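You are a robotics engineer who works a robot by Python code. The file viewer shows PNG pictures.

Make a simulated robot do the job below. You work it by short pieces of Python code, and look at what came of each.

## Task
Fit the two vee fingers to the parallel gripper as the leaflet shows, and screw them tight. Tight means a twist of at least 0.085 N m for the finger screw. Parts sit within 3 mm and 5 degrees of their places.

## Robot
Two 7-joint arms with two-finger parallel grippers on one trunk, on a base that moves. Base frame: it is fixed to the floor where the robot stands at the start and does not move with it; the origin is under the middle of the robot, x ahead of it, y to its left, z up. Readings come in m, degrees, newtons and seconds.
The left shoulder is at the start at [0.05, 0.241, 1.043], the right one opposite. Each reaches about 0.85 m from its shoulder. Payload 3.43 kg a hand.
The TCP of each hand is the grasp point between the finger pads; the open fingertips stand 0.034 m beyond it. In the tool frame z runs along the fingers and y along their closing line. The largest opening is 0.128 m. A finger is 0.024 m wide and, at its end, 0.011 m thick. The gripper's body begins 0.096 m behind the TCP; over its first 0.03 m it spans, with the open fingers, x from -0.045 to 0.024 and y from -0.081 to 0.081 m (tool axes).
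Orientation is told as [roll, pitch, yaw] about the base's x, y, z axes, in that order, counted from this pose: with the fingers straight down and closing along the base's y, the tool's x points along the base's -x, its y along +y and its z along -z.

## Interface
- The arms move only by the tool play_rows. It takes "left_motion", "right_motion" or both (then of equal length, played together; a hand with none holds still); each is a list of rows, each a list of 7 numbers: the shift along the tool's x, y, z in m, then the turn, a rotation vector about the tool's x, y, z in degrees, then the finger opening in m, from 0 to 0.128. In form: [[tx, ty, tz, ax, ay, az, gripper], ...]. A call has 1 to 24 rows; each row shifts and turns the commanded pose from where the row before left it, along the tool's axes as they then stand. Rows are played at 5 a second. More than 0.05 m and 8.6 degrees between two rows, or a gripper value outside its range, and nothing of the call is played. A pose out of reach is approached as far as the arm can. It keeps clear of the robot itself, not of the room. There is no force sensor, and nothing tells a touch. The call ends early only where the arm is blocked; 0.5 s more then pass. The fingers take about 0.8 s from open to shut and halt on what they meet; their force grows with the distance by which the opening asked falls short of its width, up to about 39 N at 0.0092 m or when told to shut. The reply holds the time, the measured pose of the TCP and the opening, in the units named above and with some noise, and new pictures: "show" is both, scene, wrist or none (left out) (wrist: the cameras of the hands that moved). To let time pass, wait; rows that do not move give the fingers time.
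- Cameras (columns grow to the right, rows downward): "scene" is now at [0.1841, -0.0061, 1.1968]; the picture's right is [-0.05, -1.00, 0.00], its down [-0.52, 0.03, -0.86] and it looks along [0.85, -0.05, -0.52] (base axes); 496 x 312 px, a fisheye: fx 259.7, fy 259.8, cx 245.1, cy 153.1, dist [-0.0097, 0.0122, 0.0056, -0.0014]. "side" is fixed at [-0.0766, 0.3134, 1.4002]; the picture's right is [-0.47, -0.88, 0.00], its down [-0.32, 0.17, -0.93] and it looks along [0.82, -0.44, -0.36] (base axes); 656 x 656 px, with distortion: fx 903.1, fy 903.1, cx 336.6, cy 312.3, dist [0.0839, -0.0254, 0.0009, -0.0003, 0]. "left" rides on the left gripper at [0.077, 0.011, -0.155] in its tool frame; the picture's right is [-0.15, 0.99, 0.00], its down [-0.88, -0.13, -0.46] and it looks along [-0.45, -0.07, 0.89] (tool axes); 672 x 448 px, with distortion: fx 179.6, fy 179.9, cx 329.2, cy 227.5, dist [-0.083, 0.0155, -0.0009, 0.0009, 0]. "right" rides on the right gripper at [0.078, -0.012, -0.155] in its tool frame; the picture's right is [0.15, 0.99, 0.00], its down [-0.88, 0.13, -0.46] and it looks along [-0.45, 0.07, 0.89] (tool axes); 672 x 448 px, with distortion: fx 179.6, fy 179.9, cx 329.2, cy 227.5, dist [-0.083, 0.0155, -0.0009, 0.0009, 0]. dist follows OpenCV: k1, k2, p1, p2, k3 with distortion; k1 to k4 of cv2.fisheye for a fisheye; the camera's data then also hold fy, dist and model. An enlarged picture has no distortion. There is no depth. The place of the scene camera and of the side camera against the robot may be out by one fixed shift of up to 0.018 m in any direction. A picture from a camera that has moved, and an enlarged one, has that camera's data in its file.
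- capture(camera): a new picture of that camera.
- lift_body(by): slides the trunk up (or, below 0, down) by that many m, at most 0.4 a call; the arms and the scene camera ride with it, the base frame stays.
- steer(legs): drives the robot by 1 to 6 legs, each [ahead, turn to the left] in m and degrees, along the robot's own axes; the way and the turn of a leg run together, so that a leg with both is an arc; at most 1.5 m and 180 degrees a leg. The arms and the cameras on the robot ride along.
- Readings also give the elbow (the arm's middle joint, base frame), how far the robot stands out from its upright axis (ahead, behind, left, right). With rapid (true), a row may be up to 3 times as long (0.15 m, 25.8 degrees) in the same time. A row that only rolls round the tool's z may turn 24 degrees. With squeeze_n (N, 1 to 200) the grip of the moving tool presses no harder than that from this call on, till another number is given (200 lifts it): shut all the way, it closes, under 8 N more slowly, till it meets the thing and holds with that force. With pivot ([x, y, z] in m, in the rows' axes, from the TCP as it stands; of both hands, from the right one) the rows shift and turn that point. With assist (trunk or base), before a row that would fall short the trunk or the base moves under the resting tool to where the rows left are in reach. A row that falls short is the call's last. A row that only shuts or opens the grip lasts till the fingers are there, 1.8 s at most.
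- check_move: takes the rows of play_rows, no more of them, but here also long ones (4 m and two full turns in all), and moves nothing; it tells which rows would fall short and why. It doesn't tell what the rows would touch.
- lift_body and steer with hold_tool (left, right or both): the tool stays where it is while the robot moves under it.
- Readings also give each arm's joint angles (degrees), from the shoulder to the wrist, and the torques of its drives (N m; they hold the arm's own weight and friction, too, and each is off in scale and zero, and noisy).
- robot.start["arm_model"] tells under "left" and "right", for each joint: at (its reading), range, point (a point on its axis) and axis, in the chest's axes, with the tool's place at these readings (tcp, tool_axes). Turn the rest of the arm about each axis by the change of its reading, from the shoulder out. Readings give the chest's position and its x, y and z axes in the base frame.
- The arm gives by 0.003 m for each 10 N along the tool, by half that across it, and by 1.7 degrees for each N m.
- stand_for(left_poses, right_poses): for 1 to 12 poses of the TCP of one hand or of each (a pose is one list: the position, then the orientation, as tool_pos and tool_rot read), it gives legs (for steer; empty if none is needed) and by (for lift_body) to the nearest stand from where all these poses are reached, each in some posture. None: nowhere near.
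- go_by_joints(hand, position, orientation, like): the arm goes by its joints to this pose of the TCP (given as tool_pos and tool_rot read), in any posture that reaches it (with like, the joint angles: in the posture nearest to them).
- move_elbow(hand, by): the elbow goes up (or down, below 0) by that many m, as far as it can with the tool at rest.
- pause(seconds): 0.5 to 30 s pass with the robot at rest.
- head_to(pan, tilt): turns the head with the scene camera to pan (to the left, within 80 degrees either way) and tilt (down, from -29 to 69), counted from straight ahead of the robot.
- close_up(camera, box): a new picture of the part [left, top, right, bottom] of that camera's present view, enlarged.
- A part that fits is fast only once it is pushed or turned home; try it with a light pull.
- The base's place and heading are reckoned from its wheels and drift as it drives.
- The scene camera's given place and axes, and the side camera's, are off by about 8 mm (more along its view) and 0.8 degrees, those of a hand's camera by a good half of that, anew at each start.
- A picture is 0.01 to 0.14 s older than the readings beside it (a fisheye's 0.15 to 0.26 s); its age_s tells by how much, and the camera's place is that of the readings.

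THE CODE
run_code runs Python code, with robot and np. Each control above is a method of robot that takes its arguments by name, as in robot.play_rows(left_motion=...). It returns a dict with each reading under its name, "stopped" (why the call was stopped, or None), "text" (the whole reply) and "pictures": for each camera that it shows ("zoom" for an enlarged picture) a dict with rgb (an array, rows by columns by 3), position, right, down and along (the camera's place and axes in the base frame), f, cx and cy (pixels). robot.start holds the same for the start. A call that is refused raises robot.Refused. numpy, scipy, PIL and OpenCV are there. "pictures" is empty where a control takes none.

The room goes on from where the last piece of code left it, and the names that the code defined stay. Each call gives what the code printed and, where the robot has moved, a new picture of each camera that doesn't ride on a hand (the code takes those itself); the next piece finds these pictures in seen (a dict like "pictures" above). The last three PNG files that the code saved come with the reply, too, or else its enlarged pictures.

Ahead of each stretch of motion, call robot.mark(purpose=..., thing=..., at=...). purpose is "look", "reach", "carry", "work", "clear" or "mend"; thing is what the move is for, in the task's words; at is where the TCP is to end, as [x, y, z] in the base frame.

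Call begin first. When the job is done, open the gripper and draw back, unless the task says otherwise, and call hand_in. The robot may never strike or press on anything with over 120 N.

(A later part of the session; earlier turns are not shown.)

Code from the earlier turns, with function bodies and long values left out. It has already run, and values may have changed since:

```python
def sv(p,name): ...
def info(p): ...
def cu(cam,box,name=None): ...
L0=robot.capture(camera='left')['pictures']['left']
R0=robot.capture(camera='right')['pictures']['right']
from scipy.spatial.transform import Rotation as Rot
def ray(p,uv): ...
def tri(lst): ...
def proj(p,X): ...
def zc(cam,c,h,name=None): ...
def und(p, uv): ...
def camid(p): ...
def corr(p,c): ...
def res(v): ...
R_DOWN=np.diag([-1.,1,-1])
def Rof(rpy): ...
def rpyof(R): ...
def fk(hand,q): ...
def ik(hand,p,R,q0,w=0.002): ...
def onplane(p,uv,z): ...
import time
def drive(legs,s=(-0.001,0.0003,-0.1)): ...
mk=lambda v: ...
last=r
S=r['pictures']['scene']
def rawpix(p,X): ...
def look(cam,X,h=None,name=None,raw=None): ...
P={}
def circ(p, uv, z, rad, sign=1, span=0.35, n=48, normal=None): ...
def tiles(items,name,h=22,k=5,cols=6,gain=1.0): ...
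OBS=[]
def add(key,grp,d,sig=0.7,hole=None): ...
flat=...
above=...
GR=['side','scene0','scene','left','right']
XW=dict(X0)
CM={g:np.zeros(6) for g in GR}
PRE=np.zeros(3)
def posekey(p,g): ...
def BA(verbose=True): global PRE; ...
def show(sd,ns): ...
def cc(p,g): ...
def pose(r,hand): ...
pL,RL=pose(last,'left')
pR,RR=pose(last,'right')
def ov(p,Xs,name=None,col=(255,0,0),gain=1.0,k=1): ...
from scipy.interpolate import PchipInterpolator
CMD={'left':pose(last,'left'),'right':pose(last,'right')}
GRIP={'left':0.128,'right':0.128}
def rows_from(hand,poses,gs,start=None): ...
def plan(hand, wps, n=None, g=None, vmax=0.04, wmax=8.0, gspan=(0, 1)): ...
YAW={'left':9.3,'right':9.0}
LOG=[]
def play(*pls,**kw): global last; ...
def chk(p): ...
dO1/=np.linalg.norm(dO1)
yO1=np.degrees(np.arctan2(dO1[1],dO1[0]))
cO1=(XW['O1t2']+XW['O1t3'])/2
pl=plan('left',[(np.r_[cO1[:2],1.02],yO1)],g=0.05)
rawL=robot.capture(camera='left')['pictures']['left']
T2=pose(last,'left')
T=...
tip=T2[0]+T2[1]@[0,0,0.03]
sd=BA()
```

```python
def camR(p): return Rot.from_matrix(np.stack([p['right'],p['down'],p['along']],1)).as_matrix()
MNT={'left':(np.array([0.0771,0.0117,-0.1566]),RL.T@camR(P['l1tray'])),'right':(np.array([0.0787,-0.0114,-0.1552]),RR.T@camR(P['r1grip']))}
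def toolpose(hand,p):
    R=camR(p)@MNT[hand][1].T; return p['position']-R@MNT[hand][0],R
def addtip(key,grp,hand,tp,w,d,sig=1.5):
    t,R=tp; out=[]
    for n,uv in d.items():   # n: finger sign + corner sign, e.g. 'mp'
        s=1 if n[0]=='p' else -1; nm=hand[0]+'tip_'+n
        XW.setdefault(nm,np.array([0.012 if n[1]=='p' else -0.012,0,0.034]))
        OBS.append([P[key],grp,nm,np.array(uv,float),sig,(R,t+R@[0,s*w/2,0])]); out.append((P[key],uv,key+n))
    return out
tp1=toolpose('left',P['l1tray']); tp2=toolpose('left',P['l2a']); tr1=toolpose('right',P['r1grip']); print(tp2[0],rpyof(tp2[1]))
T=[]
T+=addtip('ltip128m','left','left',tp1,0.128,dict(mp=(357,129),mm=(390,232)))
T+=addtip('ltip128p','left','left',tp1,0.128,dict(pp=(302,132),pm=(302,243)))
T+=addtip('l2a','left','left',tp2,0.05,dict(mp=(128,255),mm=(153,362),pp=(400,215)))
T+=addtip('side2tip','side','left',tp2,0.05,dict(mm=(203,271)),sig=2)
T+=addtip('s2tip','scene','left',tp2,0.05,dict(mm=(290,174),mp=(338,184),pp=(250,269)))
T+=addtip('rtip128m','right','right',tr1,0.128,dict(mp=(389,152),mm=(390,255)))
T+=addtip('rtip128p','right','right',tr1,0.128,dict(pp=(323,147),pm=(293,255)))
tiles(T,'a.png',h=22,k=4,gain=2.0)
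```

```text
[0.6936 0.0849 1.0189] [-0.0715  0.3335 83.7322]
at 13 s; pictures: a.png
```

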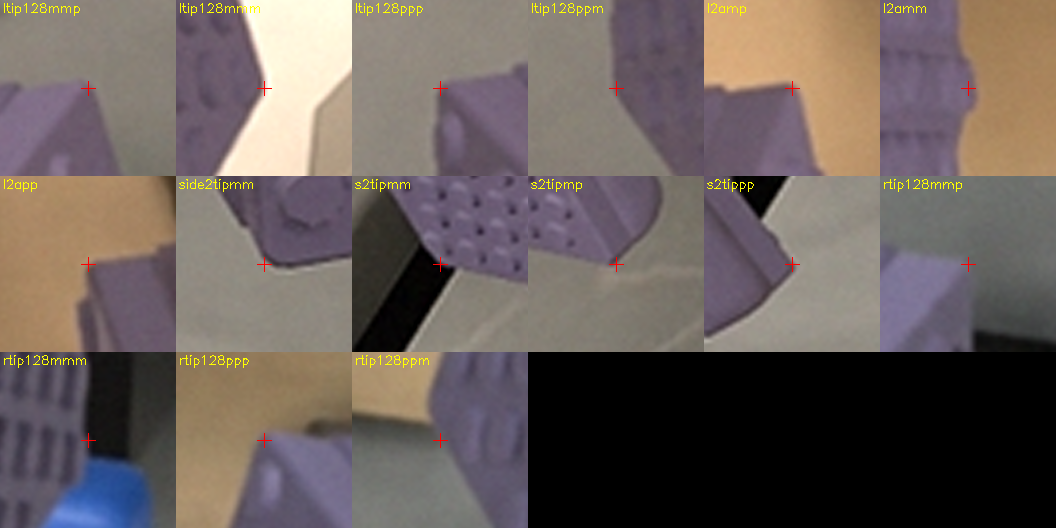

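```python
def fkw(r,hand):
    p,R,_=fk(hand,r[hand+'_joint angles']); A=np.array(r['chest axes']).T
    return np.array(r['chest position'])+A@p,A@R
for nm,r_,p in(('start',robot.start,L0),('hover',last,P['l2a'])):
    for src,(t,R) in(('read',pose(r_,'left')),('fk',fkw(r_,'left')),('cam',toolpose('left',p))): print(nm,src,t,rpyof(R))
print('drive cam',tp1[0],rpyof(tp1[1]))
for i in range(3):
    r=robot.capture(camera='left'); p=r['pictures']['left']; t,R=toolpose('left',p); print(t,rpyof(R),r['taken'],r['text'])
print(rpyof(toolpose('right',R0)[1]),toolpose('right',R0)[0],tr1[0],rpyof(tr1[1]))
p=robot.capture(camera='right')['pictures']['right']; t,R=toolpose('right',p); print(t,rpyof(R),last['right_tool_pos'],last['right_tool_rot'])
print(info(seen['scene']),info(S))
```

```text
start read [0.4552 0.1308 1.163 ] [0.  0.  0.1]
start fk [0.4552 0.131  1.1628] [0.043 0.085 0.066]
start cam [0.4549 0.1315 1.1625] [-0.0942  0.1649  0.1267]
hover read [0.6928 0.0855 1.0194] [-0.1  0.1 83.7]
hover fk [0.6924 0.0859 1.0206] [-0.1231  0.1082 83.7222]
hover cam [0.6936 0.0849 1.0189] [-0.0715  0.3335 83.7322]
drive cam [ 0.7239 -0.0441  1.283 ] [0.  0.  9.3]
[0.6936 0.0849 1.0189] [-0.0715  0.3335 83.7322]  taken
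[0.6936 0.0849 1.0189] [-0.0715  0.3335 83.7322]  taken
[0.6936 0.0849 1.0189] [-0.0715  0.3335 83.7322]  taken
[-0.0646  0.018  -0.1562] [ 0.2813 -0.1198  1.244 ] [ 0.5916 -0.3204  1.3625] [0.  0.1 9. ]
[ 0.5914 -0.3205  1.3626] [0.0025 0.092  9.0044] [0.592, -0.3196, 1.3624] [0.0, 0.1, 9.0]
{'position': array([ 0.4555, -0.2202,  1.2779]), 'right': array([ 0.1576, -0.9875,  0.    ]), 'down': array([-0.7784, -0.1242, -0.6154]), 'along': array([ 0.6077,  0.097 , -0.7882]), 'f': 259.7, 'cx': 245.1, 'cy': 153.1, 'fy': 259.8, 'dist': array([-0.0097,  0.0122,  0.0056, -0.0014]), 'model': 'fisheye', 'age_s': 0.247, 'rgb': (312, 496, 3)} {'position': array([ 0.4557, -0.2202,  1.2787]), 'right': array([ 0.1576, -0.9875,  0.    ]), 'down': array([-0.7784, -0.1242, -0.6153]), 'along': array([ 0.6076,  0.097 , -0.7883]), 'f': 259.7, 'cx': 245.1, 'cy': 153.1, 'fy': 259.8, 'dist': array([-0.0097,  0.0122,  0.0056, -0.0014]), 'model': 'fisheye', 'age_s': 0.232, 'rgb': (312, 496, 3)}
at 13 s; pictures: none, as the robot has not moved
```

```python
MNT['left']=(np.array([0.0771,0.0117,-0.1566]),Rot.from_matrix([pose(robot.start,'left')[1].T@camR(L0),RL.T@camR(P['l1tray']),T2[1].T@camR(P['l2a'])]).mean().as_matrix())
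MNT['right']=(np.array([0.0787,-0.0114,-0.1552]),Rot.from_matrix([pose(robot.start,'right')[1].T@camR(R0),RR.T@camR(P['r1grip'])]).mean().as_matrix())
STN={}
def station(name,hand,rd,pic):
    t1,R1=rd; t2,R2=toolpose(hand,pic)
    STN[name]=dict(hand=hand,t=(t1+t2)/2,R=Rot.from_matrix([R1,R1,R2]).mean().as_matrix(),off=np.zeros(6)); return name
station('L0','left',pose(robot.start,'left'),L0); station('R0','right',pose(robot.start,'right'),R0)
station('L1','left',(pL,RL),P['l1tray']); station('R1','right',(pR,RR),P['r1grip']); station('L2','left',T2,P['l2a'])
O2_=[]
for o in OBS:
    p,g,n,uv,sg=o[:5]; cs=None; ps=None; dy=0
    if g=='left0': cs='L0'
    elif g=='right0': cs='R0'
    elif g=='right': cs='R1'
    elif g=='left': cs='L1' if p['position'][2]>1.3 else 'L2'
    if len(o)>5:
        ps='R1' if n[0]=='r' else ('L1' if cs=='L1' else 'L2'); dy=(1 if n[5]=='p' else -1)*(0.025 if ps=='L2' else 0.064)
        if p is P['l2a'] and n=='ltip_mm': continue
        if n=='rtip_mm': continue
        if n=='rtip_pm': uv=uv+[-2,-8]
    O2_.append(dict(p=p,g={'left0':'left','right0':'right'}.get(g,g),pre=g in('side','scene0','left0','right0'),n=n,uv=uv,s=sg,cs=cs,ps=ps,dy=dy))
OB=O2_
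def tipprior(X):
    r=[]
    for h in 'lr':
        for n in('mp','mm','pp','pm'):
            k=h+'tip_'+n
            if k in X:
                sy=1 if n[0]=='p' else -1; sx=1 if n[1]=='p' else -1; ref=X['ltip_mp']
                r+=[(sx*X[k][0]-ref[0])/0.0002,(sy*X[k][1]+ref[1])/0.0002,(X[k][2]-ref[2])/0.0002]
    r+=[(X['ltip_mp'][0]-0.0117)/0.0005,X['ltip_mp'][1]/0.001,(X['ltip_mp'][2]-0.034)/0.0005]
    return np.array(r)
EXTRA=[tipprior]
SCO={}
def BA(verbose=True):
    global PRE
    names=sorted({o['n'] for o in OB}); ni={n:i for i,n in enumerate(names)}
    sk=list(STN); si={k:i for i,k in enumerate(sk)}; nS=len(sk)
    ck=sorted({posekey(o['p'],'scene') for o in OB if o['g']=='scene'}); ci={k:i for i,k in enumerate(ck)}
    gi=np.array([GR.index(o['g']) for o in OB]); pre=np.array([o['pre'] for o in OB]); xi=np.array([ni[o['n']] for o in OB])
    cs=np.array([si.get(o['cs'],nS) for o in OB]); ps=np.array([si.get(o['ps'],nS) for o in OB]); DY=np.array([[0,o['dy'],0] for o in OB])
    cj=np.array([ci[posekey(o['p'],'scene')] if o['g']=='scene' else len(ck) for o in OB])
    Rm=np.array([MNT[o['g']][1] if o['cs'] else camR(o['p']) for o in OB]); Pm=np.array([MNT[o['g']][0] if o['cs'] else o['p']['position'] for o in OB])
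    F=np.array([o['p']['f'] for o in OB]); Cc=np.array([[o['p']['cx'],o['p']['cy']] for o in OB]); UV=np.array([o['uv'] for o in OB]); SG=np.array([o['s'] for o in OB])
    St=np.array([STN[k]['t'] for k in sk]+[np.zeros(3)]); SR=np.array([STN[k]['R'] for k in sk]+[np.eye(3)])
    nG=len(GR)*6; a=nG+3; b=a+6*nS; c_=b+6*len(ck); c0=np.array([0.7,-0.15,0])
    def unpack(v): return v[:nG].reshape(-1,6),v[nG:a],v[a:b].reshape(-1,6),v[b:c_].reshape(-1,6),v[c_:].reshape(-1,3)
    def rep(v):
        C,pr,So,Co,X=unpack(v); So=np.vstack([So,np.zeros(6)]); t=St+So[:,:3]; R=Rot.from_rotvec(So[:,3:]).as_matrix()@SR
        Xo=np.einsum('nij,nj->ni',R[ps],X[xi]+DY)+t[ps]
        Xp=(Xo-c0)@Rot.from_rotvec([0,0,pr[2]]).as_matrix().T+c0+[pr[0],pr[1],0]; Xo=np.where(pre[:,None],Xp,Xo)
        Xo=np.einsum('nji,nj->ni',R[cs],Xo-t[cs])
        c=C[gi]+np.vstack([Co,np.zeros(6)])[cj]
        d=np.einsum('nji,nj->ni',Rm,Xo-Pm)-c[:,:3]; d=Rot.from_rotvec(-c[:,3:]).apply(d)
        return Cc+F[:,None]*d[:,:2]/d[:,2:]-UV
    sp=np.array([[.012]*3+[.012]*3]*3+[[.003]*3+[.006]*3]*2)
    fl=[[ni[n] for n in g if n in ni] for g in flat]
    def f(v):
        C,pr,So,Co,X=unpack(v); e=rep(v)/SG[:,None]; e=e/np.sqrt(np.sqrt(1+(e/2.5)**2))
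        r=[e.ravel(),(C/sp).ravel(),pr/[.01,.01,.02],(So/([.0004]*3+[.0013]*3)).ravel(),(Co/([.0005]*3+[.0005]*3)).ravel()]
        for g in fl: zs=X[g,2]; r.append((zs-zs.mean())/0.0002)
        for a_,b_,c2 in above: r.append((X[ni[a_],:2]+X[ni[c2],:2]-2*X[ni[b_],:2])/0.0002)
        Xd={n:X[i] for n,i in ni.items()}
        for fn in EXTRA: r.append(np.atleast_1d(fn(Xd)))
        r.append((X-Xi).ravel()/0.1)
        return np.concatenate(r)
    Xi=np.array([XW[n] for n in names])
    v=np.r_[np.concatenate([CM[g] for g in GR]),PRE,np.concatenate([STN[k]['off'] for k in sk]),np.concatenate([SCO.get(k,np.zeros(6)) for k in ck]),Xi.ravel()]
    for it in range(12):
        r0=f(v); J=np.stack([(f(v+1e-7*e_)-r0)/1e-7 for e_ in np.eye(len(v))],1); H=J.T@J; dv=-np.linalg.solve(H,J.T@r0); al=1
        while (f(v+al*dv)**2).sum()>(r0**2).sum() and al>0.01: al/=2
        v=v+al*dv
        if np.abs(dv).max()<1e-5: break
    C,PRE,So,Co,X=unpack(v); sC,_,_,_,sX=unpack(np.sqrt(np.diag(np.linalg.inv(H))))
    for i,g in enumerate(GR): CM[g]=C[i]
    for k in sk: STN[k]['off']=So[si[k]]
    for k in ck: SCO[k]=Co[ci[k]]
    for n in names: XW[n]=X[ni[n]]
    e=np.linalg.norm(rep(v),axis=1)
    if verbose:
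        print('cost',round((f(v)**2).sum()/2,1),'n',len(OB),'it',it)
        for i,g in enumerate(GR):
            if g!='scene0': print(g,(C[i,:3]*1000).round(2),np.degrees(C[i,3:]).round(2),'+-',(sC[i,:3]*1000).round(2),np.degrees(sC[i,3:]).round(2))
        for k in sk[-4:]: print(k,(So[si[k],:3]*1000).round(2),np.degrees(So[si[k],3:]).round(2))
        print('bad',[(o['g'],o['cs'],o['n'],round(float(x),1)) for o,x in zip(OB,e) if x/o['s']>2.5])
    return {n:sX[ni[n]] for n in names}
def stpose(k):
    s=STN[k]; return s['t']+s['off'][:3],Rot.from_rotvec(s['off'][3:]).as_matrix()@s['R']
def cc(p,g,st=None):
    if g in('left','right'):
        t,R=(np.zeros(3),np.eye(3)) if st=='tool' else (stpose(st) if isinstance(st,str) else st)
        q=dict(p); q['position']=t+R@MNT[g][0]; q['right'],q['down'],q['along']=(R@MNT[g][1]).T; return corr(q,CM[g])
    q=corr(p,CM[g]+(SCO.get(posekey(p,g),0) if g=='scene' else 0))
    if g=='side':
        c0=np.array([0.7,-0.15,0]); Rz=Rot.from_rotvec([0,0,-PRE[2]]).as_matrix()
        q['position']=Rz@(q['position']-c0-[PRE[0],PRE[1],0])+c0
        for k in('right','down','along'): q[k]=Rz@q[k]
    return q
def ob(key,g,d,cs=None,ps=None,s=0.7,w=None,z=None):
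    out=[]
    for n,uv in d.items():
        uv=np.array(uv,float); dy=0; sg=s; lab=n
        if 'tip_' in n: dy=(1 if n[5]=='p' else -1)*w/2; sg=max(s,1.5)
        if z is not None and n[:2] in('G1','G2','O1','O2','F1','F2') and n[2] in 'abc':
            uv,rr=circ(cc(P[key],g,cs),uv,z,0.0033); sg=0.4; lab+=' %.2f'%rr
        if n not in XW:
            pc=cc(P[key],g,cs); X=onplane(pc,uv,z or 0.95)
            if ps: t,R=stpose(ps); X=(X-t)@R
            XW[n]=X
        OB.append(dict(p=P[key],g=g,pre=g=='side',n=n,uv=uv,s=sg,cs=cs,ps=ps,dy=dy)); out.append((P[key],uv,lab))
    return out
t0=time.time(); sd=BA(); show(sd,['O1b','O1c','O1t1','O1t2','O1t3','S1','S2','hL','hR','rivNR','ltip_mp','ltip_pp']); print(time.time()-t0,stpose('L2')[0],rpyof(stpose('L2')[1]))
```

```text
cost 67.6 n 183 it 4
side [ 2.38  2.63 -3.62] [-0.2   0.12  0.01] +- [2.42 1.95 1.54] [0.11 0.16 0.09]
scene [10.87 21.34 -8.12] [ 0.55  0.21 -0.18] +- [1.06 1.18 0.98] [0.12 0.11 0.09]
left [-0.24  1.22 -0.37] [-0.42 -0.01  0.1 ] +- [0.43 0.42 0.68] [0.09 0.11 0.09]
right [-3.3  -1.13 -2.92] [ 0.16  0.27 -0.08] +- [0.47 0.5  0.94] [0.1  0.1  0.11]
R0 [-0.09 -0.02 -0.12] [-0.03  0.04  0.02]
L1 [-0.13 -0.16 -0.04] [-0.04  0.03 -0.02]
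R1 [0.05 0.14 0.09] [ 0.06 -0.03 -0.01]
L2 [0.1  0.04 0.03] [ 0.02 -0.01  0.04]
bad [('scene0', None, 'pR2', 3.2)]
O1b [695.7 119.7 873.5] [0.46 0.49 0.87]
O1c [697.8 138.6 873.5] [0.48 0.51 0.86]
O1t1 [679.1  90.8 927.4] [0.43 0.44 0.8 ]
O1t2 [677.6  79.6 927.5] [0.43 0.44 0.8 ]
O1t3 [706.2  87.8 927.5] [0.44 0.44 0.8 ]
S1 [664.  -61.4 876.4] [0.53 0.48 0.9 ]
S2 [733.3 -51.3 876.4] [0.49 0.47 0.9 ]
hL [ 743.2 -188.5  948. ] [0.6  0.54 0.84]
hR [ 762.9 -323.2  948.1] [0.79 0.7  0.86]
rivNR [631.8 -98.7 865.8] [0.52 0.48 0.9 ]
ltip_mp [11.6 -1.  34.1] [0.13 0.19 0.49]
ltip_pp [11.6  1.1 34. ] [0.19 0.2  0.52]
0.9944169521331787 [0.6933 0.0854 1.0192] [-0.0893  0.1111 83.7456]
at 13 s; pictures: none, as the robot has not moved
```

```python
def rebase(hand,st):
    CMD[hand]=stpose(st); y=rpyof(CMD[hand][1])[2]; YAW[hand]=y+360*round((YAW[hand]-y)/360)
def grip(hand,g,**kw):
    return play(dict(hand=hand,rows=[[0.]*6+[g]],end=CMD[hand],yaw=YAW[hand],g=g),**kw)
rebase('left','L2')
dO1=XW['O1c']-XW['O1a']; dO1[2]=0; dO1/=np.linalg.norm(dO1); yO1=np.degrees(np.arctan2(dO1[1],dO1[0]))
gO1=XW['O1b']-0.036*dO1; gO1[2]=0.930; print(gO1,yO1,(XW['O1t2']+XW['O1t3'])/2)
play(plan('left',[(gO1,yO1)],n=5))
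grip('left',0.0)
rawL=robot.capture(camera='left')['pictures']['left']
P['l3']=look('left',XW['O1a']+[0,0,0.01],name='a.png',raw=rawL); station('L3','left',pose(last,'left'),P['l3'])
P['side3']=look('side',XW['O1a']+[0,-0.01,0.025],name='b.png')
```

```text
[0.6917 0.0839 0.93  ] 83.67382329281652 [0.6919 0.0837 0.9275]
left t 14.1 pos [0.6926 0.0835 0.9296] rot [0.0, 0.1, 83.5] err mm [ 0.9 -0.4 -0.4] w 0.05 q [117.9, 50.0, -125.5, 107.0, -76.4, 72.5, -56.2] tau [13.0, -1.38, 5.53, -1.31, -0.09, -0.07, 0.1] chest z 1.1632
left t 15.2 pos [0.6926 0.0835 0.9297] rot [-0.1, 0.1, 83.5] err mm [ 0.9 -0.4 -0.3] w 0.0272 q [117.9, 50.0, -125.5, 107.1, -76.5, 72.4, -56.2] tau [13.01, -2.28, 5.23, -1.77, 0.02, 0.08, 0.09] chest z 1.1632
at 15 s; pictures: scene, side, a.png, b.png
```

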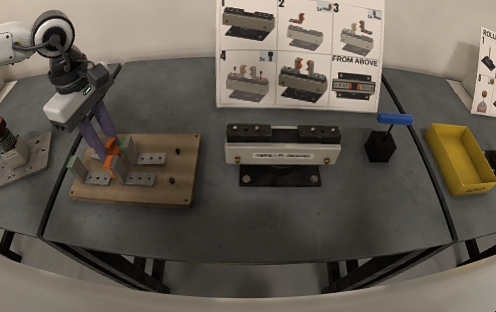

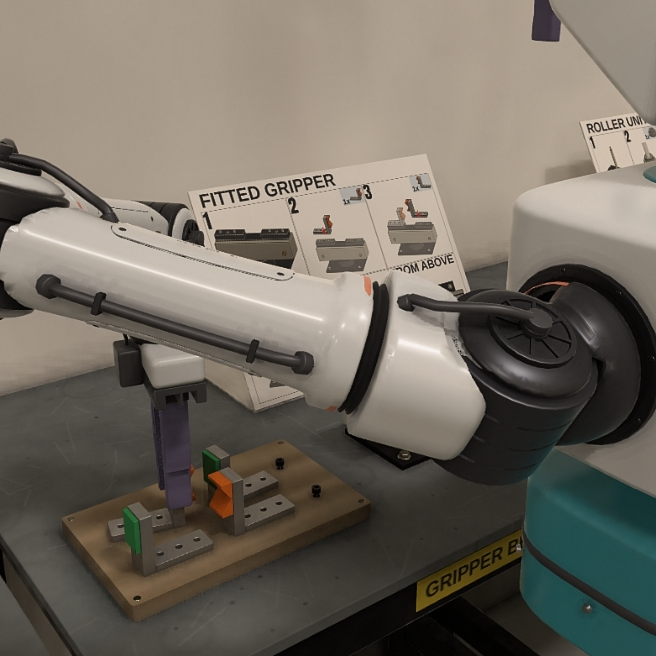

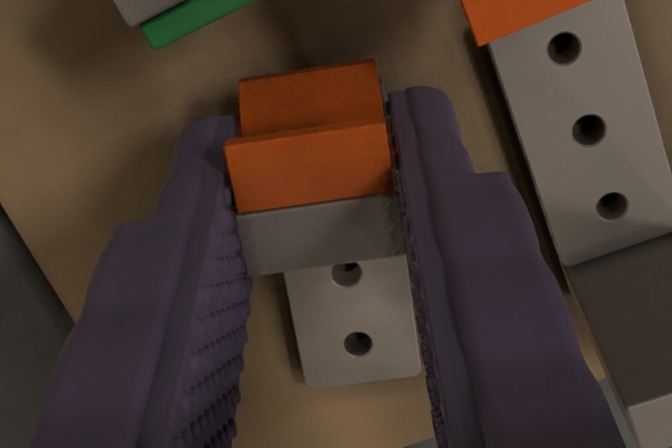

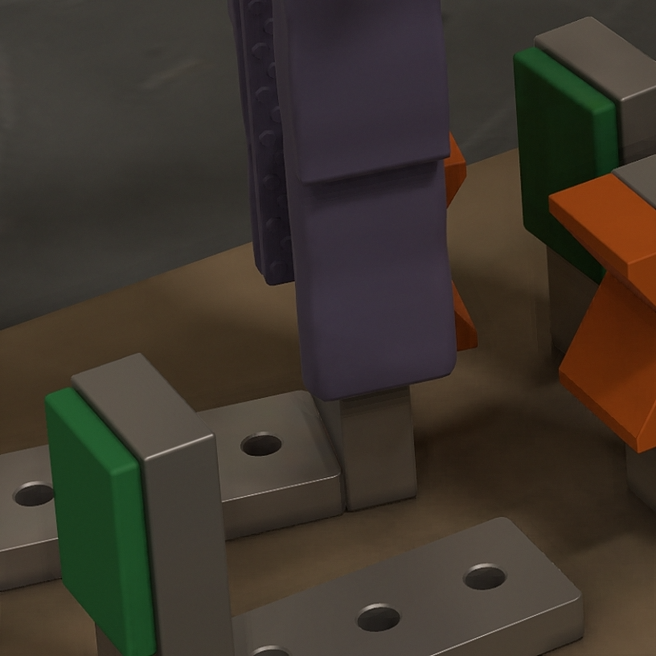

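```python
T=[]
T+=ob('l3','left',dict(G1c=(564,47),G1b=(589,130),G1a=(612,205)),cs='L3',z=0.8735)
T+=ob('side3','side',dict(G1b=(378,617),G1c=(485,576)),z=0.8735)
T+=ob('l3','left',dict(F1c=(358,343),F1b=(346,271)),cs='L3',ps='L3',z=0.8735)
T+=ob('side3','side',dict(F1a=(261,443),F1c=(34,493)),ps='L3',z=0.8735)
tiles(T,'a.png',h=26,k=4,gain=1.6,cols=5)
def fprior(F,st):
    def fn(X):
        a,b,c=X[F+'a'],X[F+'b'],X[F+'c']; t,R=stpose(st)
        return np.r_[(a+c-2*b)/0.0001,(np.linalg.norm(a-c)-np.linalg.norm(X['G1a']-X['G1c']))/0.0001,((R@a+t)[2]-X['G1b'][2])/0.0003,((R@c+t)[2]-X['G1b'][2])/0.0003]
    return fn
EXTRA.append(fprior('F1','L3'))
sd=BA(); show(sd,['F1a','F1b','F1c','O1b','pL1','pL2','hL']); print(stpose('L3')[0],rpyof(stpose('L3')[1]))
dJ=XW['pL1']-XW['pR1']; dJ[2]=0; dJ/=np.linalg.norm(dJ); yJ=np.degrees(np.arctan2(dJ[1],dJ[0])); nJ=np.array([dJ[1],-dJ[0],0]); print(yJ)
def fingerpose(F,hole,sgn,up):
    # tool pose (pos, yaw) that puts the held finger's middle hole over the jaw's hole, plate underside 'up' above the jaw
    d=XW[F+'c']-XW[F+'a']; d=R_DOWN@d; yaw=np.degrees(np.arctan2(sgn*dJ[1],sgn*dJ[0])-np.arctan2(d[1],d[0]))%360
    return hole+[0,0,0.008+up]-Rof([0,0,yaw])@XW[F+'b'],yaw
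pt,yw=fingerpose('F1',XW['hL'],1,0.0); print(pt,yw)
```

```text
cost 70.9 n 192 it 4
side [ 1.87  2.2  -3.45] [-0.23  0.15  0.02] +- [2.28 1.83 1.49] [0.1  0.15 0.08]
scene [10.74 21.38 -8.05] [ 0.57  0.2  -0.17] +- [1.04 1.16 0.95] [0.12 0.11 0.09]
left [-0.36  1.12 -0.44] [-0.44  0.02  0.11] +- [0.41 0.4  0.65] [0.08 0.1  0.09]
right [-3.37 -1.19 -2.91] [ 0.15  0.29 -0.08] +- [0.45 0.49 0.91] [0.1  0.09 0.11]
L1 [-0.13 -0.14 -0.02] [-0.04  0.03 -0.02]
R1 [0.06 0.17 0.09] [ 0.06 -0.03 -0.01]
L2 [0.24 0.27 0.08] [ 0.03 -0.02  0.04]
L3 [-0.16 -0.29 -0.14] [-0.01  0.01  0.01]
bad [('scene0', None, 'pR2', 3.2)]
F1a [-17.4   0.4  56.3] [0.31 0.25 0.8 ]
F1b [-36.5   0.5  56.3] [0.34 0.18 0.79]
F1c [-55.6   0.6  56.3] [0.37 0.2  0.79]
O1b [695.8 120.  873.5] [0.35 0.41 0.81]
pL1 [ 740.5 -169.4  953.5] [0.56 0.44 0.79]
pL2 [ 746.2 -207.1  953.4] [0.61 0.48 0.8 ]
hL [ 743.4 -188.3  948. ] [0.56 0.45 0.8 ]
[0.6926 0.0836 0.9298] [-0.0724  0.1054 83.5126]
98.34306176410277
[ 0.7489 -0.2244  1.0123] 98.04672811479
at 15 s; pictures: a.png
```

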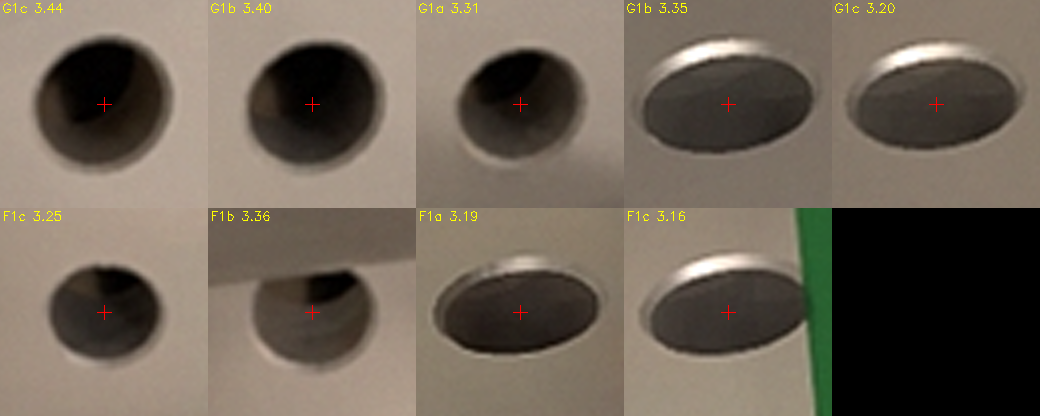

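```python
rebase('left','L3')
robot.mark(purpose='carry',thing='left vee finger',at=[float(x) for x in pt])
p0=CMD['left'][0]; stop=pt+dJ*0.065+[0,0,0.024]
pl=plan('left',[(p0+[0,0,0.04],YAW['left']),(p0+[0,-0.003,0.08],YAW['left']),(p0+[0.008,-0.05,0.112],YAW['left']+3),(stop,yw)],vmax=0.03); print(len(pl['rows']),chk(pl))
play(pl)
rawL=robot.capture(camera='left')['pictures']['left']
P['l4a']=look('left',XW['hL']-dJ*0.0,name='a.png',raw=rawL); station('L4','left',pose(last,'left'),P['l4a'])
P['l4b']=look('left',XW['hR'],name='b.png',raw=rawL)
t,R=stpose('L4'); P['s4']=look('scene',(t+R@XW['F1a']+XW['pL1'])/2,h=45,name='c.png')
```

```text
13 every row is in reach
left t 18.2 pos [ 0.7389 -0.1616  1.0367] rot [0.1, -0.2, 98.1] err mm [-0.6 -1.6  0.4] w 0.0272 q [121.8, 9.8, -111.9, 85.2, -56.7, 79.3, -25.2] tau [15.35, 2.95, 5.28, -2.88, -0.07, -0.14, 0.02] chest z 1.1621
at 18 s; pictures: scene, side, a.png, b.png, c.png
```

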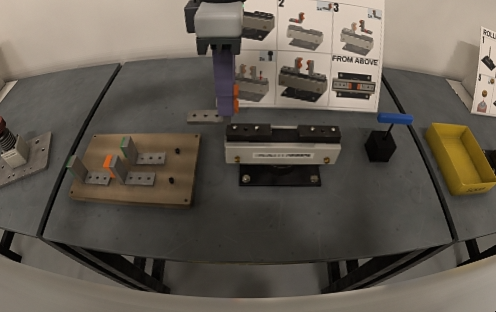

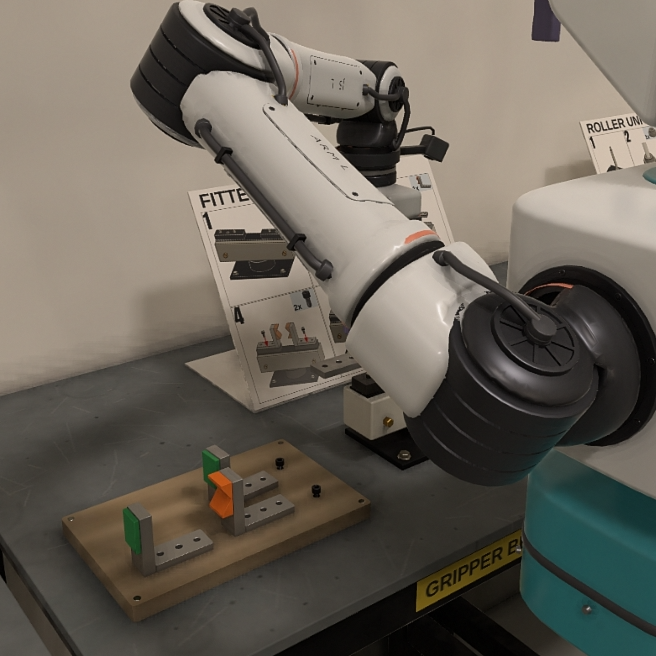

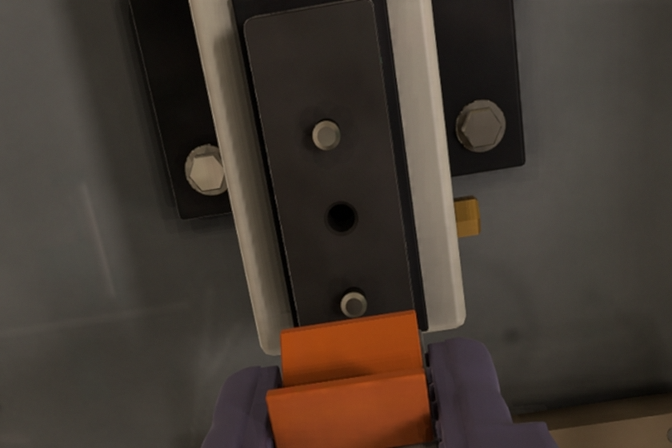

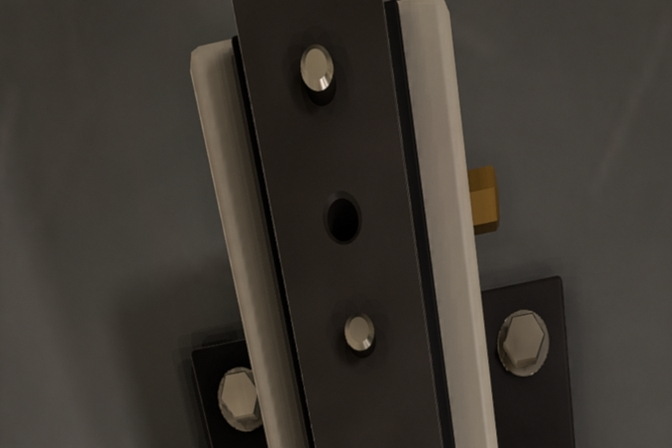

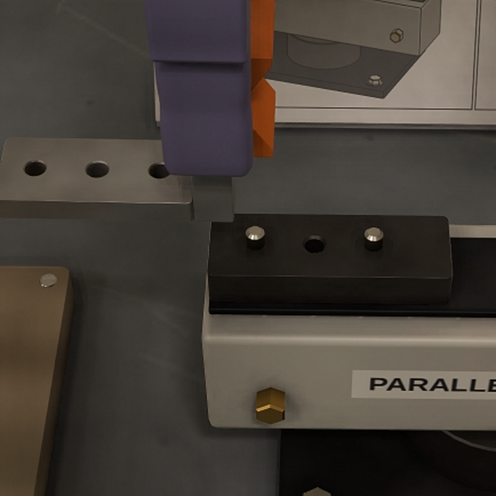

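```python
P['l4c']=look('left',t+R@XW['F1a'],raw=rawL)
T=[]
T+=ob('l4a','left',dict(pL2=(326.3,135),hL=(341.7,217),pL1=(353.5,305.5),boltNL=(481,125)),cs='L4',s=0.6)
T+=ob('l4b','left',dict(pR1=(316.5,65.5),hR=(342,217),pR2=(359,331.5),boltNR=(524,339)),cs='L4')
T+=ob('s4','scene',dict(pL1=(254.7,231.5),hL=(314.5,244),pL2=(373.8,232.5),rivFR=(48,281)))
T+=ob('s4','scene',dict(F1c=(34,168),F1b=(97,169)),ps='L4',z=(t+R@XW['F1b'])[2])
u=proj(cc(P['l4c'],'left','tool'),XW['F1c']); print(u,circ(cc(P['l4c'],'left','L4'),u,(t+R@XW['F1c'])[2],0.0033))
T+=ob('l4c','left',dict(F1c=u),cs='L4',ps='L4',z=(t+R@XW['F1b'])[2])
tiles(T,'a.png',h=26,k=4,gain=2.0,cols=5)
sd=BA(); show(sd,['F1a','F1b','F1c','pL1','hL','pL2','pR2','hR','pR1']); print(stpose('L4')[0],rpyof(stpose('L4')[1]))
```

```text
[361.5828 356.3525] (array([361.4262, 356.3083]), np.float64(3.2599397413390436))
cost 140.8 n 207 it 5
side [ 2.86  2.68 -5.15] [-0.19  0.09  0.08] +- [2.16 1.79 1.23] [0.1  0.14 0.08]
scene [11.58 21.98 -6.97] [ 0.66  0.11 -0.2 ] +- [0.85 1.06 0.88] [0.12 0.09 0.08]
left [-0.59  1.03 -0.82] [-0.48  0.07  0.13] +- [0.37 0.38 0.63] [0.07 0.09 0.08]
right [-3.34 -1.2  -2.98] [ 0.15  0.29 -0.09] +- [0.44 0.47 0.88] [0.09 0.09 0.1 ]
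R1 [-0.    0.2   0.02] [ 0.06 -0.02 -0.  ]
L2 [ 0.24  0.42 -0.19] [ 0.04 -0.03  0.07]
L3 [-0.15 -0.28 -0.19] [-0.02  0.02 -0.  ]
L4 [ 0.12 -0.07  0.14] [ 0.01  0.02 -0.05]
bad [('scene0', None, 'pR2', 3.1), ('left', 'L4', 'pL1', 3.1), ('scene', None, 'F1c', 6.3), ('scene', None, 'F1b', 6.9)]
F1a [-17.8   0.4  56.7] [0.26 0.24 0.71]
F1b [-36.9   0.4  56.7] [0.27 0.18 0.7 ]
F1c [-56.    0.5  56.8] [0.29 0.18 0.7 ]
pL1 [ 740.2 -169.4  953.5] [0.36 0.34 0.72]
hL [ 742.9 -188.2  948. ] [0.37 0.34 0.72]
pL2 [ 745.8 -206.9  953.5] [0.39 0.35 0.72]
pR2 [ 760.1 -304.   953.5] [0.5  0.43 0.74]
hR [ 762.9 -323.   948.1] [0.52 0.46 0.75]
pR1 [ 765.7 -341.9  953.6] [0.55 0.48 0.75]
[ 0.7389 -0.1619  1.0363] [ 0.1439 -0.235  98.0543]
at 18 s; pictures: a.png
```

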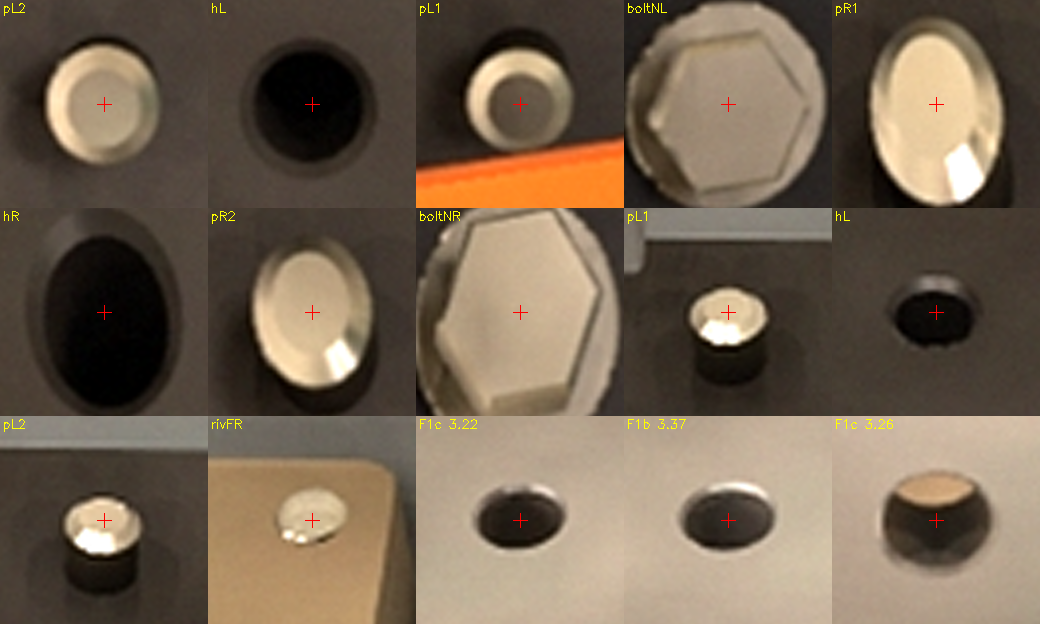

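```python
t,R=stpose('L4')
P['s4b']=look('scene',(t+R@XW['F1a']+XW['pL1'])/2,h=45,name='c.png')
for k in('s4','s4b'):
    pc=cc(P[k],'scene'); print(k,P[k]['position'],P[k]['age_s'])
    for n,uv in(('F1c',(34,168)),('F1b',(97,169))):
        u=proj(pc,t+R@XW[n]); print(n,u,circ(pc,u,(t+R@XW[n])[2],0.0033,span=0.6)[0])
rawL=robot.capture(camera='left')['pictures']['left']
P['l4d']=look('left',XW['hL'],raw=rawL,name='a.png'); print(info(P['l4d']),info(P['l4a']))
for o in OB:
    if o['n'] in('pL1','pL2','hL','pR1','pR2','hR') and not o['pre']: print(o['g'],o['cs'],o['n'],(o['uv']-proj(cc(o['p'],o['g'],o['cs']),XW[o['n']])).round(1))
```

```text
s4 [ 0.4557 -0.2202  1.2782] 0.229
F1c [ 41.1311 168.9221] [ 34.7888 168.4877]
F1b [103.8696 169.8864] [ 97.0374 169.8812]
s4b [ 0.4557 -0.2202  1.2782] 0.229
F1c [ 41.8311 168.2221] [ 35.3391 167.627 ]
F1b [104.5696 169.1864] [ 97.7945 168.9727]
{'position': array([ 0.7385, -0.2406,  1.1919]), 'right': array([-1.    ,  0.0048,  0.0039]), 'down': array([0.006 , 0.8885, 0.4587]), 'along': array([-0.0013,  0.4587, -0.8885]), 'f': 1047.7, 'cx': 359.5, 'cy': 512.9, 'age_s': 0.082, 'rgb': (448, 672, 3)} {'position': array([ 0.7385, -0.2406,  1.1919]), 'right': array([-1.    ,  0.0048,  0.0039]), 'down': array([0.006 , 0.8885, 0.4587]), 'along': array([-0.0013,  0.4587, -0.8885]), 'f': 1046.3, 'cx': 361.5, 'cy': 513.5, 'age_s': 0.082, 'rgb': (448, 672, 3)}
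scene None pL1 [ 0.4 -0.1]
scene None hL [ 0.7 -0.2]
scene None pL2 [0.7 0.3]
scene None pR2 [-0.2  0.5]
scene None hR [-0.5  0.1]
scene None pR1 [-0.9  0. ]
right R1 pL1 [-0.  -0.3]
right R1 hL [-0.4  0.3]
right R1 pL2 [-0.9  0. ]
right R1 pR2 [-0.1  0.4]
right R1 hR [0.6 0. ]
right R1 pR1 [0.6 0.2]
left L4 pL2 [-0.   1.3]
left L4 hL [0.7 1. ]
left L4 pL1 [-0.3  3.1]
left L4 pR1 [ 0.  -0.3]
left L4 hR [-0.2 -0.8]
left L4 pR2 [-0.1  0.2]
scene None pL1 [1.3 0.6]
scene None hL [1.6 0.3]
scene None pL2 [1.3 0.1]
at 18 s; pictures: c.png, a.png
```

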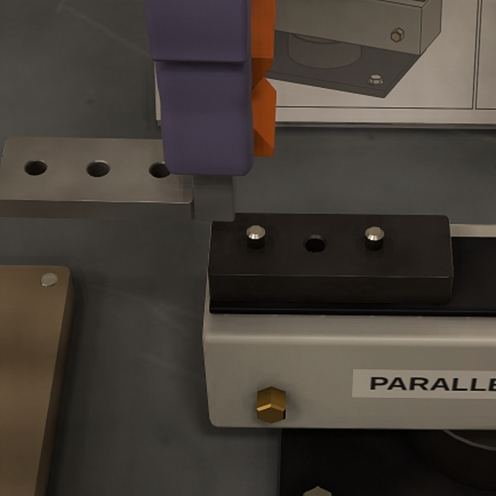

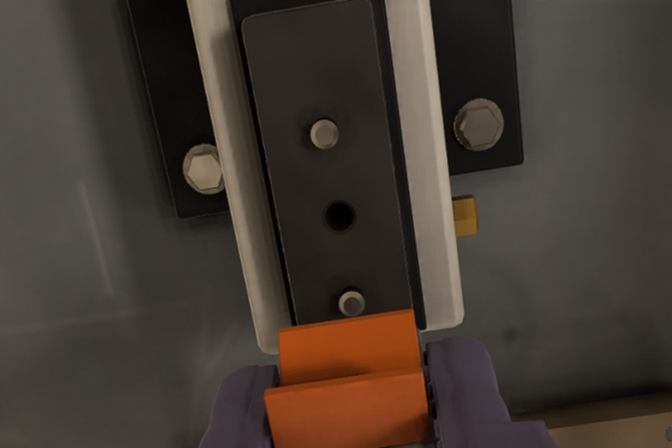

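```python
rd4=pose(last,'left'); last=robot.pause(seconds=0.5); print(last['time_s'],last['left_tool_pos'],last['left_tool_rot'])
P['s4b']=look('scene',(t+R@XW['F1a']+XW['pL1'])/2,h=45,name='c.png')
for k in('s4','s4b'):
    pc=cc(P[k],'scene'); print(k,P[k]['position'],P[k]['age_s'])
    for n,uv in(('F1c',(34,168)),('F1b',(97,169))):
        u=proj(pc,t+R@XW[n]); print(n,u,circ(pc,u,(t+R@XW[n])[2],0.0033,span=0.6)[0])
rawL=robot.capture(camera='left')['pictures']['left']
P['l4e']=look('left',XW['hL'],raw=rawL,name='a.png'); print(info(P['l4e']))
```

```text
18.7 [0.7388, -0.1612, 1.0366] [0.1, -0.2, 98.0]
s4 [ 0.4557 -0.2202  1.2782] 0.229
F1c [ 41.1311 168.9221] [ 34.7888 168.4877]
F1b [103.8696 169.8864] [ 97.0374 169.8812]
s4b [ 0.4557 -0.2202  1.2782] 0.238
F1c [ 41.7357 168.219 ] [ 47.4415 169.7879]
F1b [104.4732 169.1834] [110.0322 170.8845]
{'position': array([ 0.7383, -0.2402,  1.1919]), 'right': array([-1.    ,  0.0059,  0.0037]), 'down': array([0.0069, 0.8885, 0.4587]), 'along': array([-0.0005,  0.4587, -0.8886]), 'f': 1046.3, 'cx': 360.1, 'cy': 514.6, 'age_s': 0.091, 'rgb': (448, 672, 3)}
at 19 s; pictures: scene, side, c.png, a.png
```

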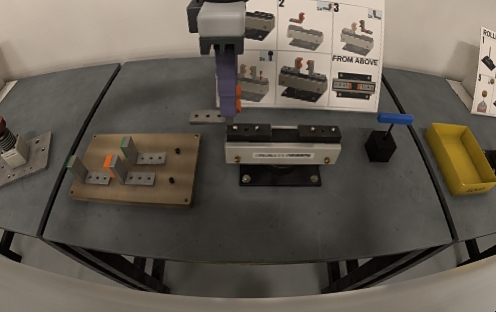

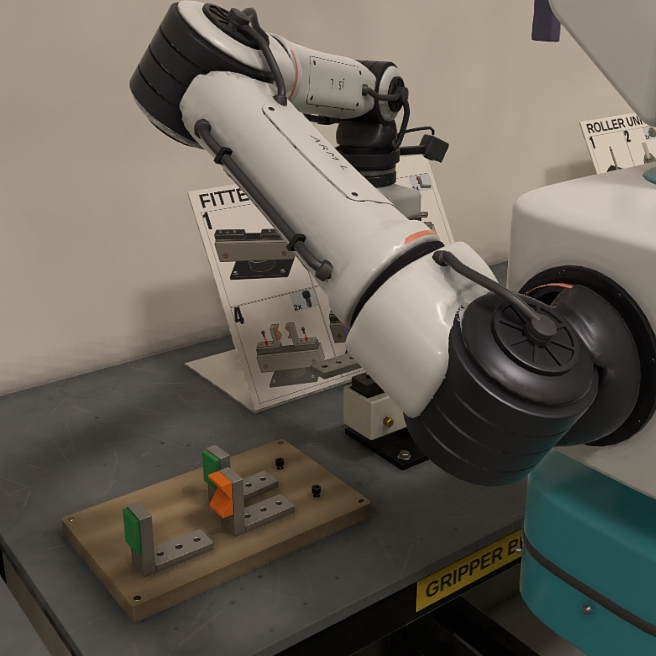

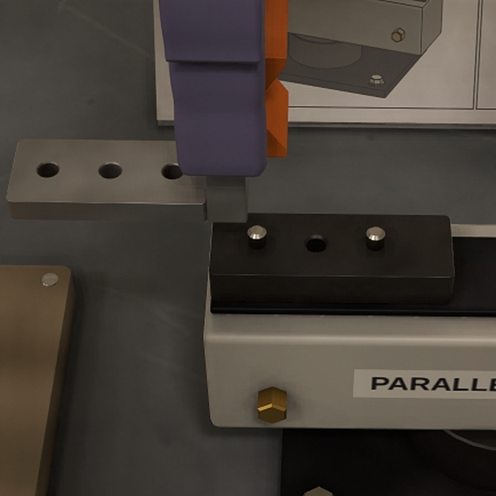

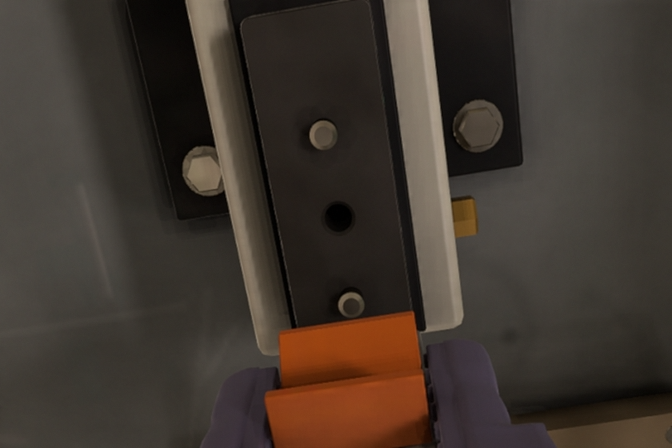

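```python
def posekey(p,g): return (g,)+tuple(np.round(p['position'],4))+(p['age_s'],)
OB=[o for o in OB if not any(o['p'] is P[k] for k in('s4','s2tip','side2tip','l4a','l4b','l4c'))]
station('L4','left',pose(last,'left'),P['l4e'])
P['l4f']=look('left',XW['hR'],raw=rawL,name='b.png'); P['l4g']=look('left',t+R@XW['F1a'],raw=rawL)
T=[]
T+=ob('l4e','left',dict(pL2=(322.2,135),hL=(338.5,217),pL1=(350.5,305.8),boltNL=(477.5,126)),cs='L4',s=0.6)
T+=ob('s4b','scene',dict(pL1=(256.7,230.5),hL=(316,243),pL2=(375.5,231.5),rivFR=(49.5,280)))
T+=ob('s4b','scene',dict(F1c=(47.4,169.8),F1b=(110,170.9)),ps='L4',z=(t+R@XW['F1b'])[2])
T+=ob('l4g','left',dict(F1c=proj(cc(P['l4g'],'left','tool'),XW['F1c'])),cs='L4',ps='L4',z=(t+R@XW['F1b'])[2])
pc=cc(P['l4f'],'left','L4')
T+=[(P['l4f'],proj(pc,XW[n]),n+str(proj(pc,XW[n]).round(1))) for n in('pR1','hR','pR2')]
tiles(T,'a.png',h=26,k=4,gain=2.0,cols=5)
```

```text
at 19 s; pictures: b.png, a.png
```

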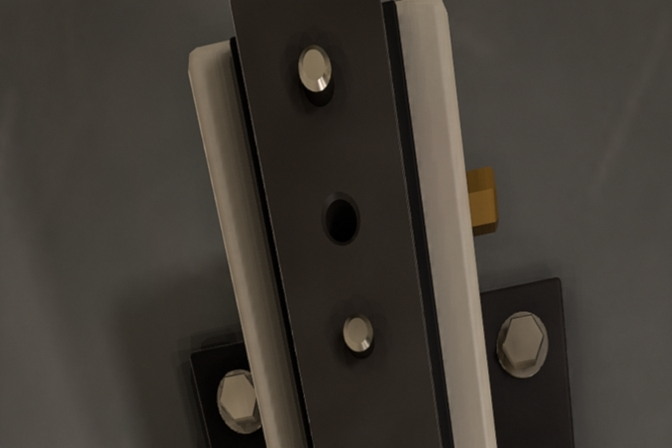

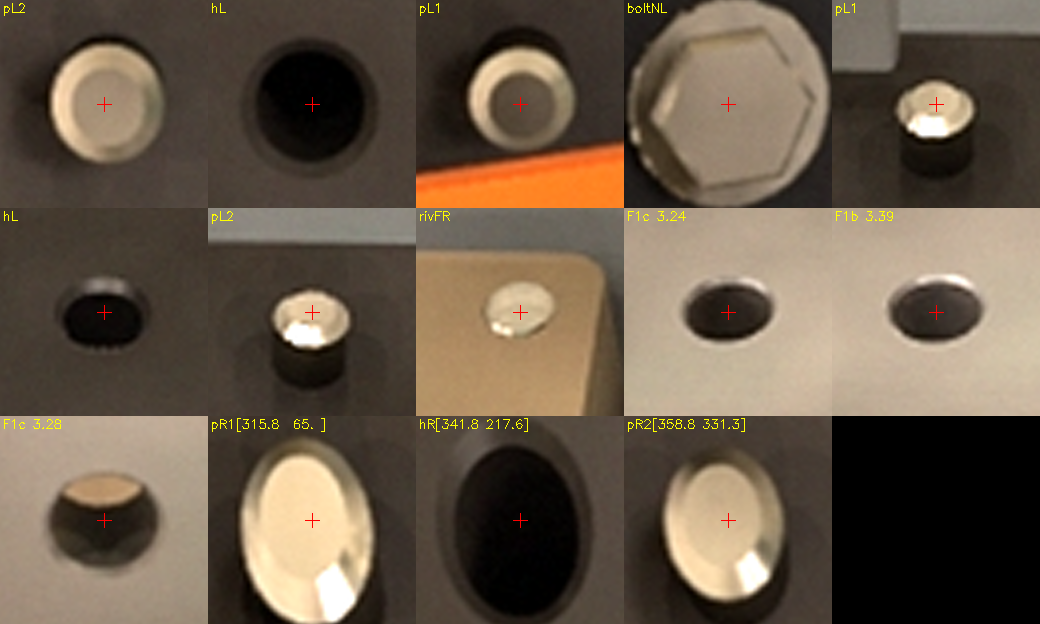

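```python
OB=[o for o in OB if not (o['p'] is P['l4e'])]
ob('l4e','left',dict(pL2=(323.2,135.3),hL=(338,218),pL1=(351,306.2),boltNL=(478,126.5)),cs='L4',s=0.6)
ob('l4f','left',dict(pR1=(313.4,63),hR=(340.8,217.6),pR2=(356.8,328.3),boltNR=(522.5,341)),cs='L4',s=0.8)
for o in OB:
    if o['cs']=='L2' : o['s']=max(o['s'],0.5)
sd=BA(); show(sd,['F1a','F1b','F1c','pL1','hL','pL2','pR2','hR','pR1','G1b']); print(stpose('L4')[0],rpyof(stpose('L4')[1]))
def resid(sel):
    for o in OB:
        if sel(o):
            X=XW[o['n']]+[0,o['dy'],0]
            if o['ps']: t_,R_=stpose(o['ps']); X=t_+R_@X
            print(o['g'],o['cs'],o['n'],(o['uv']-proj(cc(o['p'],o['g'],o['cs']),X)).round(1),end=' | ')
    print()
resid(lambda o:o['cs']=='L4' or o['p'] is P['s4b'])
dJ=XW['pL1']-XW['pR1']; dJ[2]=0; dJ/=np.linalg.norm(dJ); yJ=np.degrees(np.arctan2(dJ[1],dJ[0])); nJ=np.array([dJ[1],-dJ[0],0]); print(yJ)
pt,yw=fingerpose('F1',XW['hL'],1,0.0); print(pt,yw)
```

```text
cost 71.9 n 203 it 5
side [ 0.55  3.59 -2.71] [-0.14  0.2   0.01] +- [2.18 1.88 1.2 ] [0.1  0.14 0.08]
scene [ 9.78 20.4  -8.15] [ 0.63  0.25 -0.17] +- [0.86 1.18 1.01] [0.12 0.09 0.08]
left [-0.66  1.1  -0.22] [-0.46  0.08  0.13] +- [0.38 0.38 0.98] [0.07 0.09 0.08]
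right [-3.54 -1.34 -2.72] [ 0.1   0.34 -0.12] +- [0.44 0.48 1.04] [0.09 0.09 0.1 ]
R1 [0.03 0.2  0.13] [ 0.07 -0.03 -0.  ]
L2 [0.26 0.21 0.26] [ 0.05 -0.06  0.03]
L3 [-0.2  -0.07 -0.18] [-0.    0.01  0.02]
L4 [ 0.11 -0.17 -0.32] [-0.03  0.05 -0.02]
bad [('scene0', None, 'pR2', 3.5), ('left', 'L4', 'boltNR', 2.1)]
F1a [-17.3   0.4  55.7] [0.4  0.24 1.06]
F1b [-36.3   0.4  55.7] [0.41 0.18 1.05]
F1c [-55.3   0.5  55.7] [0.43 0.18 1.05]
pL1 [ 740.4 -168.9  954.3] [0.37 0.4  1.05]
hL [ 743.2 -187.8  948.7] [0.38 0.4  1.06]
pL2 [ 746.  -206.6  954.2] [0.4  0.4  1.05]
pR2 [ 760.4 -303.8  954.3] [0.51 0.46 1.06]
hR [ 763.1 -322.5  948.7] [0.53 0.48 1.07]
pR1 [ 765.9 -341.4  954.3] [0.56 0.5  1.07]
G1b [638.2  99.9 874. ] [0.33 0.48 1.07]
[ 0.7388 -0.1616  1.0358] [ 0.1755 -0.1992 97.9917]
scene None pL1 [0.4 0.1] | scene None hL [ 0.2 -0.2] | scene None pL2 [ 0.1 -0.3] | scene None rivFR [-0.2  0.5] | scene None F1c [-0.1 -0.1] | scene None F1b [ 0. -0.] | left L4 F1c [-0.2 -0. ] | left L4 pL2 [0.2 0.2] | left L4 hL [0.2 0. ] | left L4 pL1 [-0.1  0.9] | left L4 boltNL [-0.2 -0.2] | left L4 pR1 [-0.3 -0.5] | left L4 hR [0.5 0.4] | left L4 pR2 [-0.2 -1.5] | left L4 boltNR [-0.6  2. ] | 
98.40739041484255
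[ 0.7488 -0.2236  1.0124] 98.21643597211542
at 19 s; pictures: none, as the robot has not moved
```

```python
def settle():
    global last
    last=robot.pause(seconds=0.5); return last
def grab(hand):
    global RAW
    RAW[hand]=robot.capture(camera=hand)['pictures'][hand]; return RAW[hand]
RAW={}
rebase('left','L4')
play(plan('left',[(pt+dJ*0.02+[0,0,0.019],yw),(pt+[0,0,0.0095],yw)],n=5))
settle(); grab('left'); station('L5','left',pose(last,'left'),RAW['left']); t,R=stpose('L5'); print(t,rpyof(R))
P['l5a']=look('left',t+R@XW['F1a'],raw=RAW['left'],name='a.png'); P['l5b']=look('left',XW['pR2'],raw=RAW['left'],name='b.png')
P['s5']=look('scene',XW['pL2']+[0,0,0.005],name='c.png')
for k,g,ns in(('l5a','left',['boltNL']),('l5b','left',['pR2','hR','pR1','boltNR']),('s5','scene',['boltNL','pL1','pL2'])):
    for n in ns: print(k,n,proj(cc(P[k],g,'L5'),XW[n]).round(1))
for n in 'abc': print(n,proj(cc(P['s5'],'scene'),t+R@XW['F1'+n]).round(1),proj(cc(P['l5a'],'left','L5'),t+R@XW['F1'+n]).round(1))
```

```text
left t 20.1 pos [ 0.7502 -0.2232  1.0223] rot [0.0, -0.2, 98.5] err mm [1.4 0.4 0.4] w 0.0272 q [118.6, -0.7, -110.7, 75.9, -56.9, 79.2, -22.5] tau [14.99, 3.83, 4.99, -3.03, -0.06, -0.14, 0.05] chest z 1.1621
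[ 0.7506 -0.2224  1.0222] [-0.0606 -0.224  98.5214]
l5a boltNL [477.  101.7]
l5b pR2 [335.7 221.8]
l5b hR [320.9 112.7]
l5b pR1 [300.8 -14.9]
l5b boltNR [493.  132.3]
s5 boltNL [136.9 509.5]
s5 pL1 [ 68.5 211.9]
s5 pL2 [199.6 213.5]
a [196.9 178.1] [334.4 213.4]
b [130.2 177.5] [346.6 289.3]
c [ 63.4 176.9] [357.9 360. ]
at 21 s; pictures: scene, side, a.png, b.png, c.png
```

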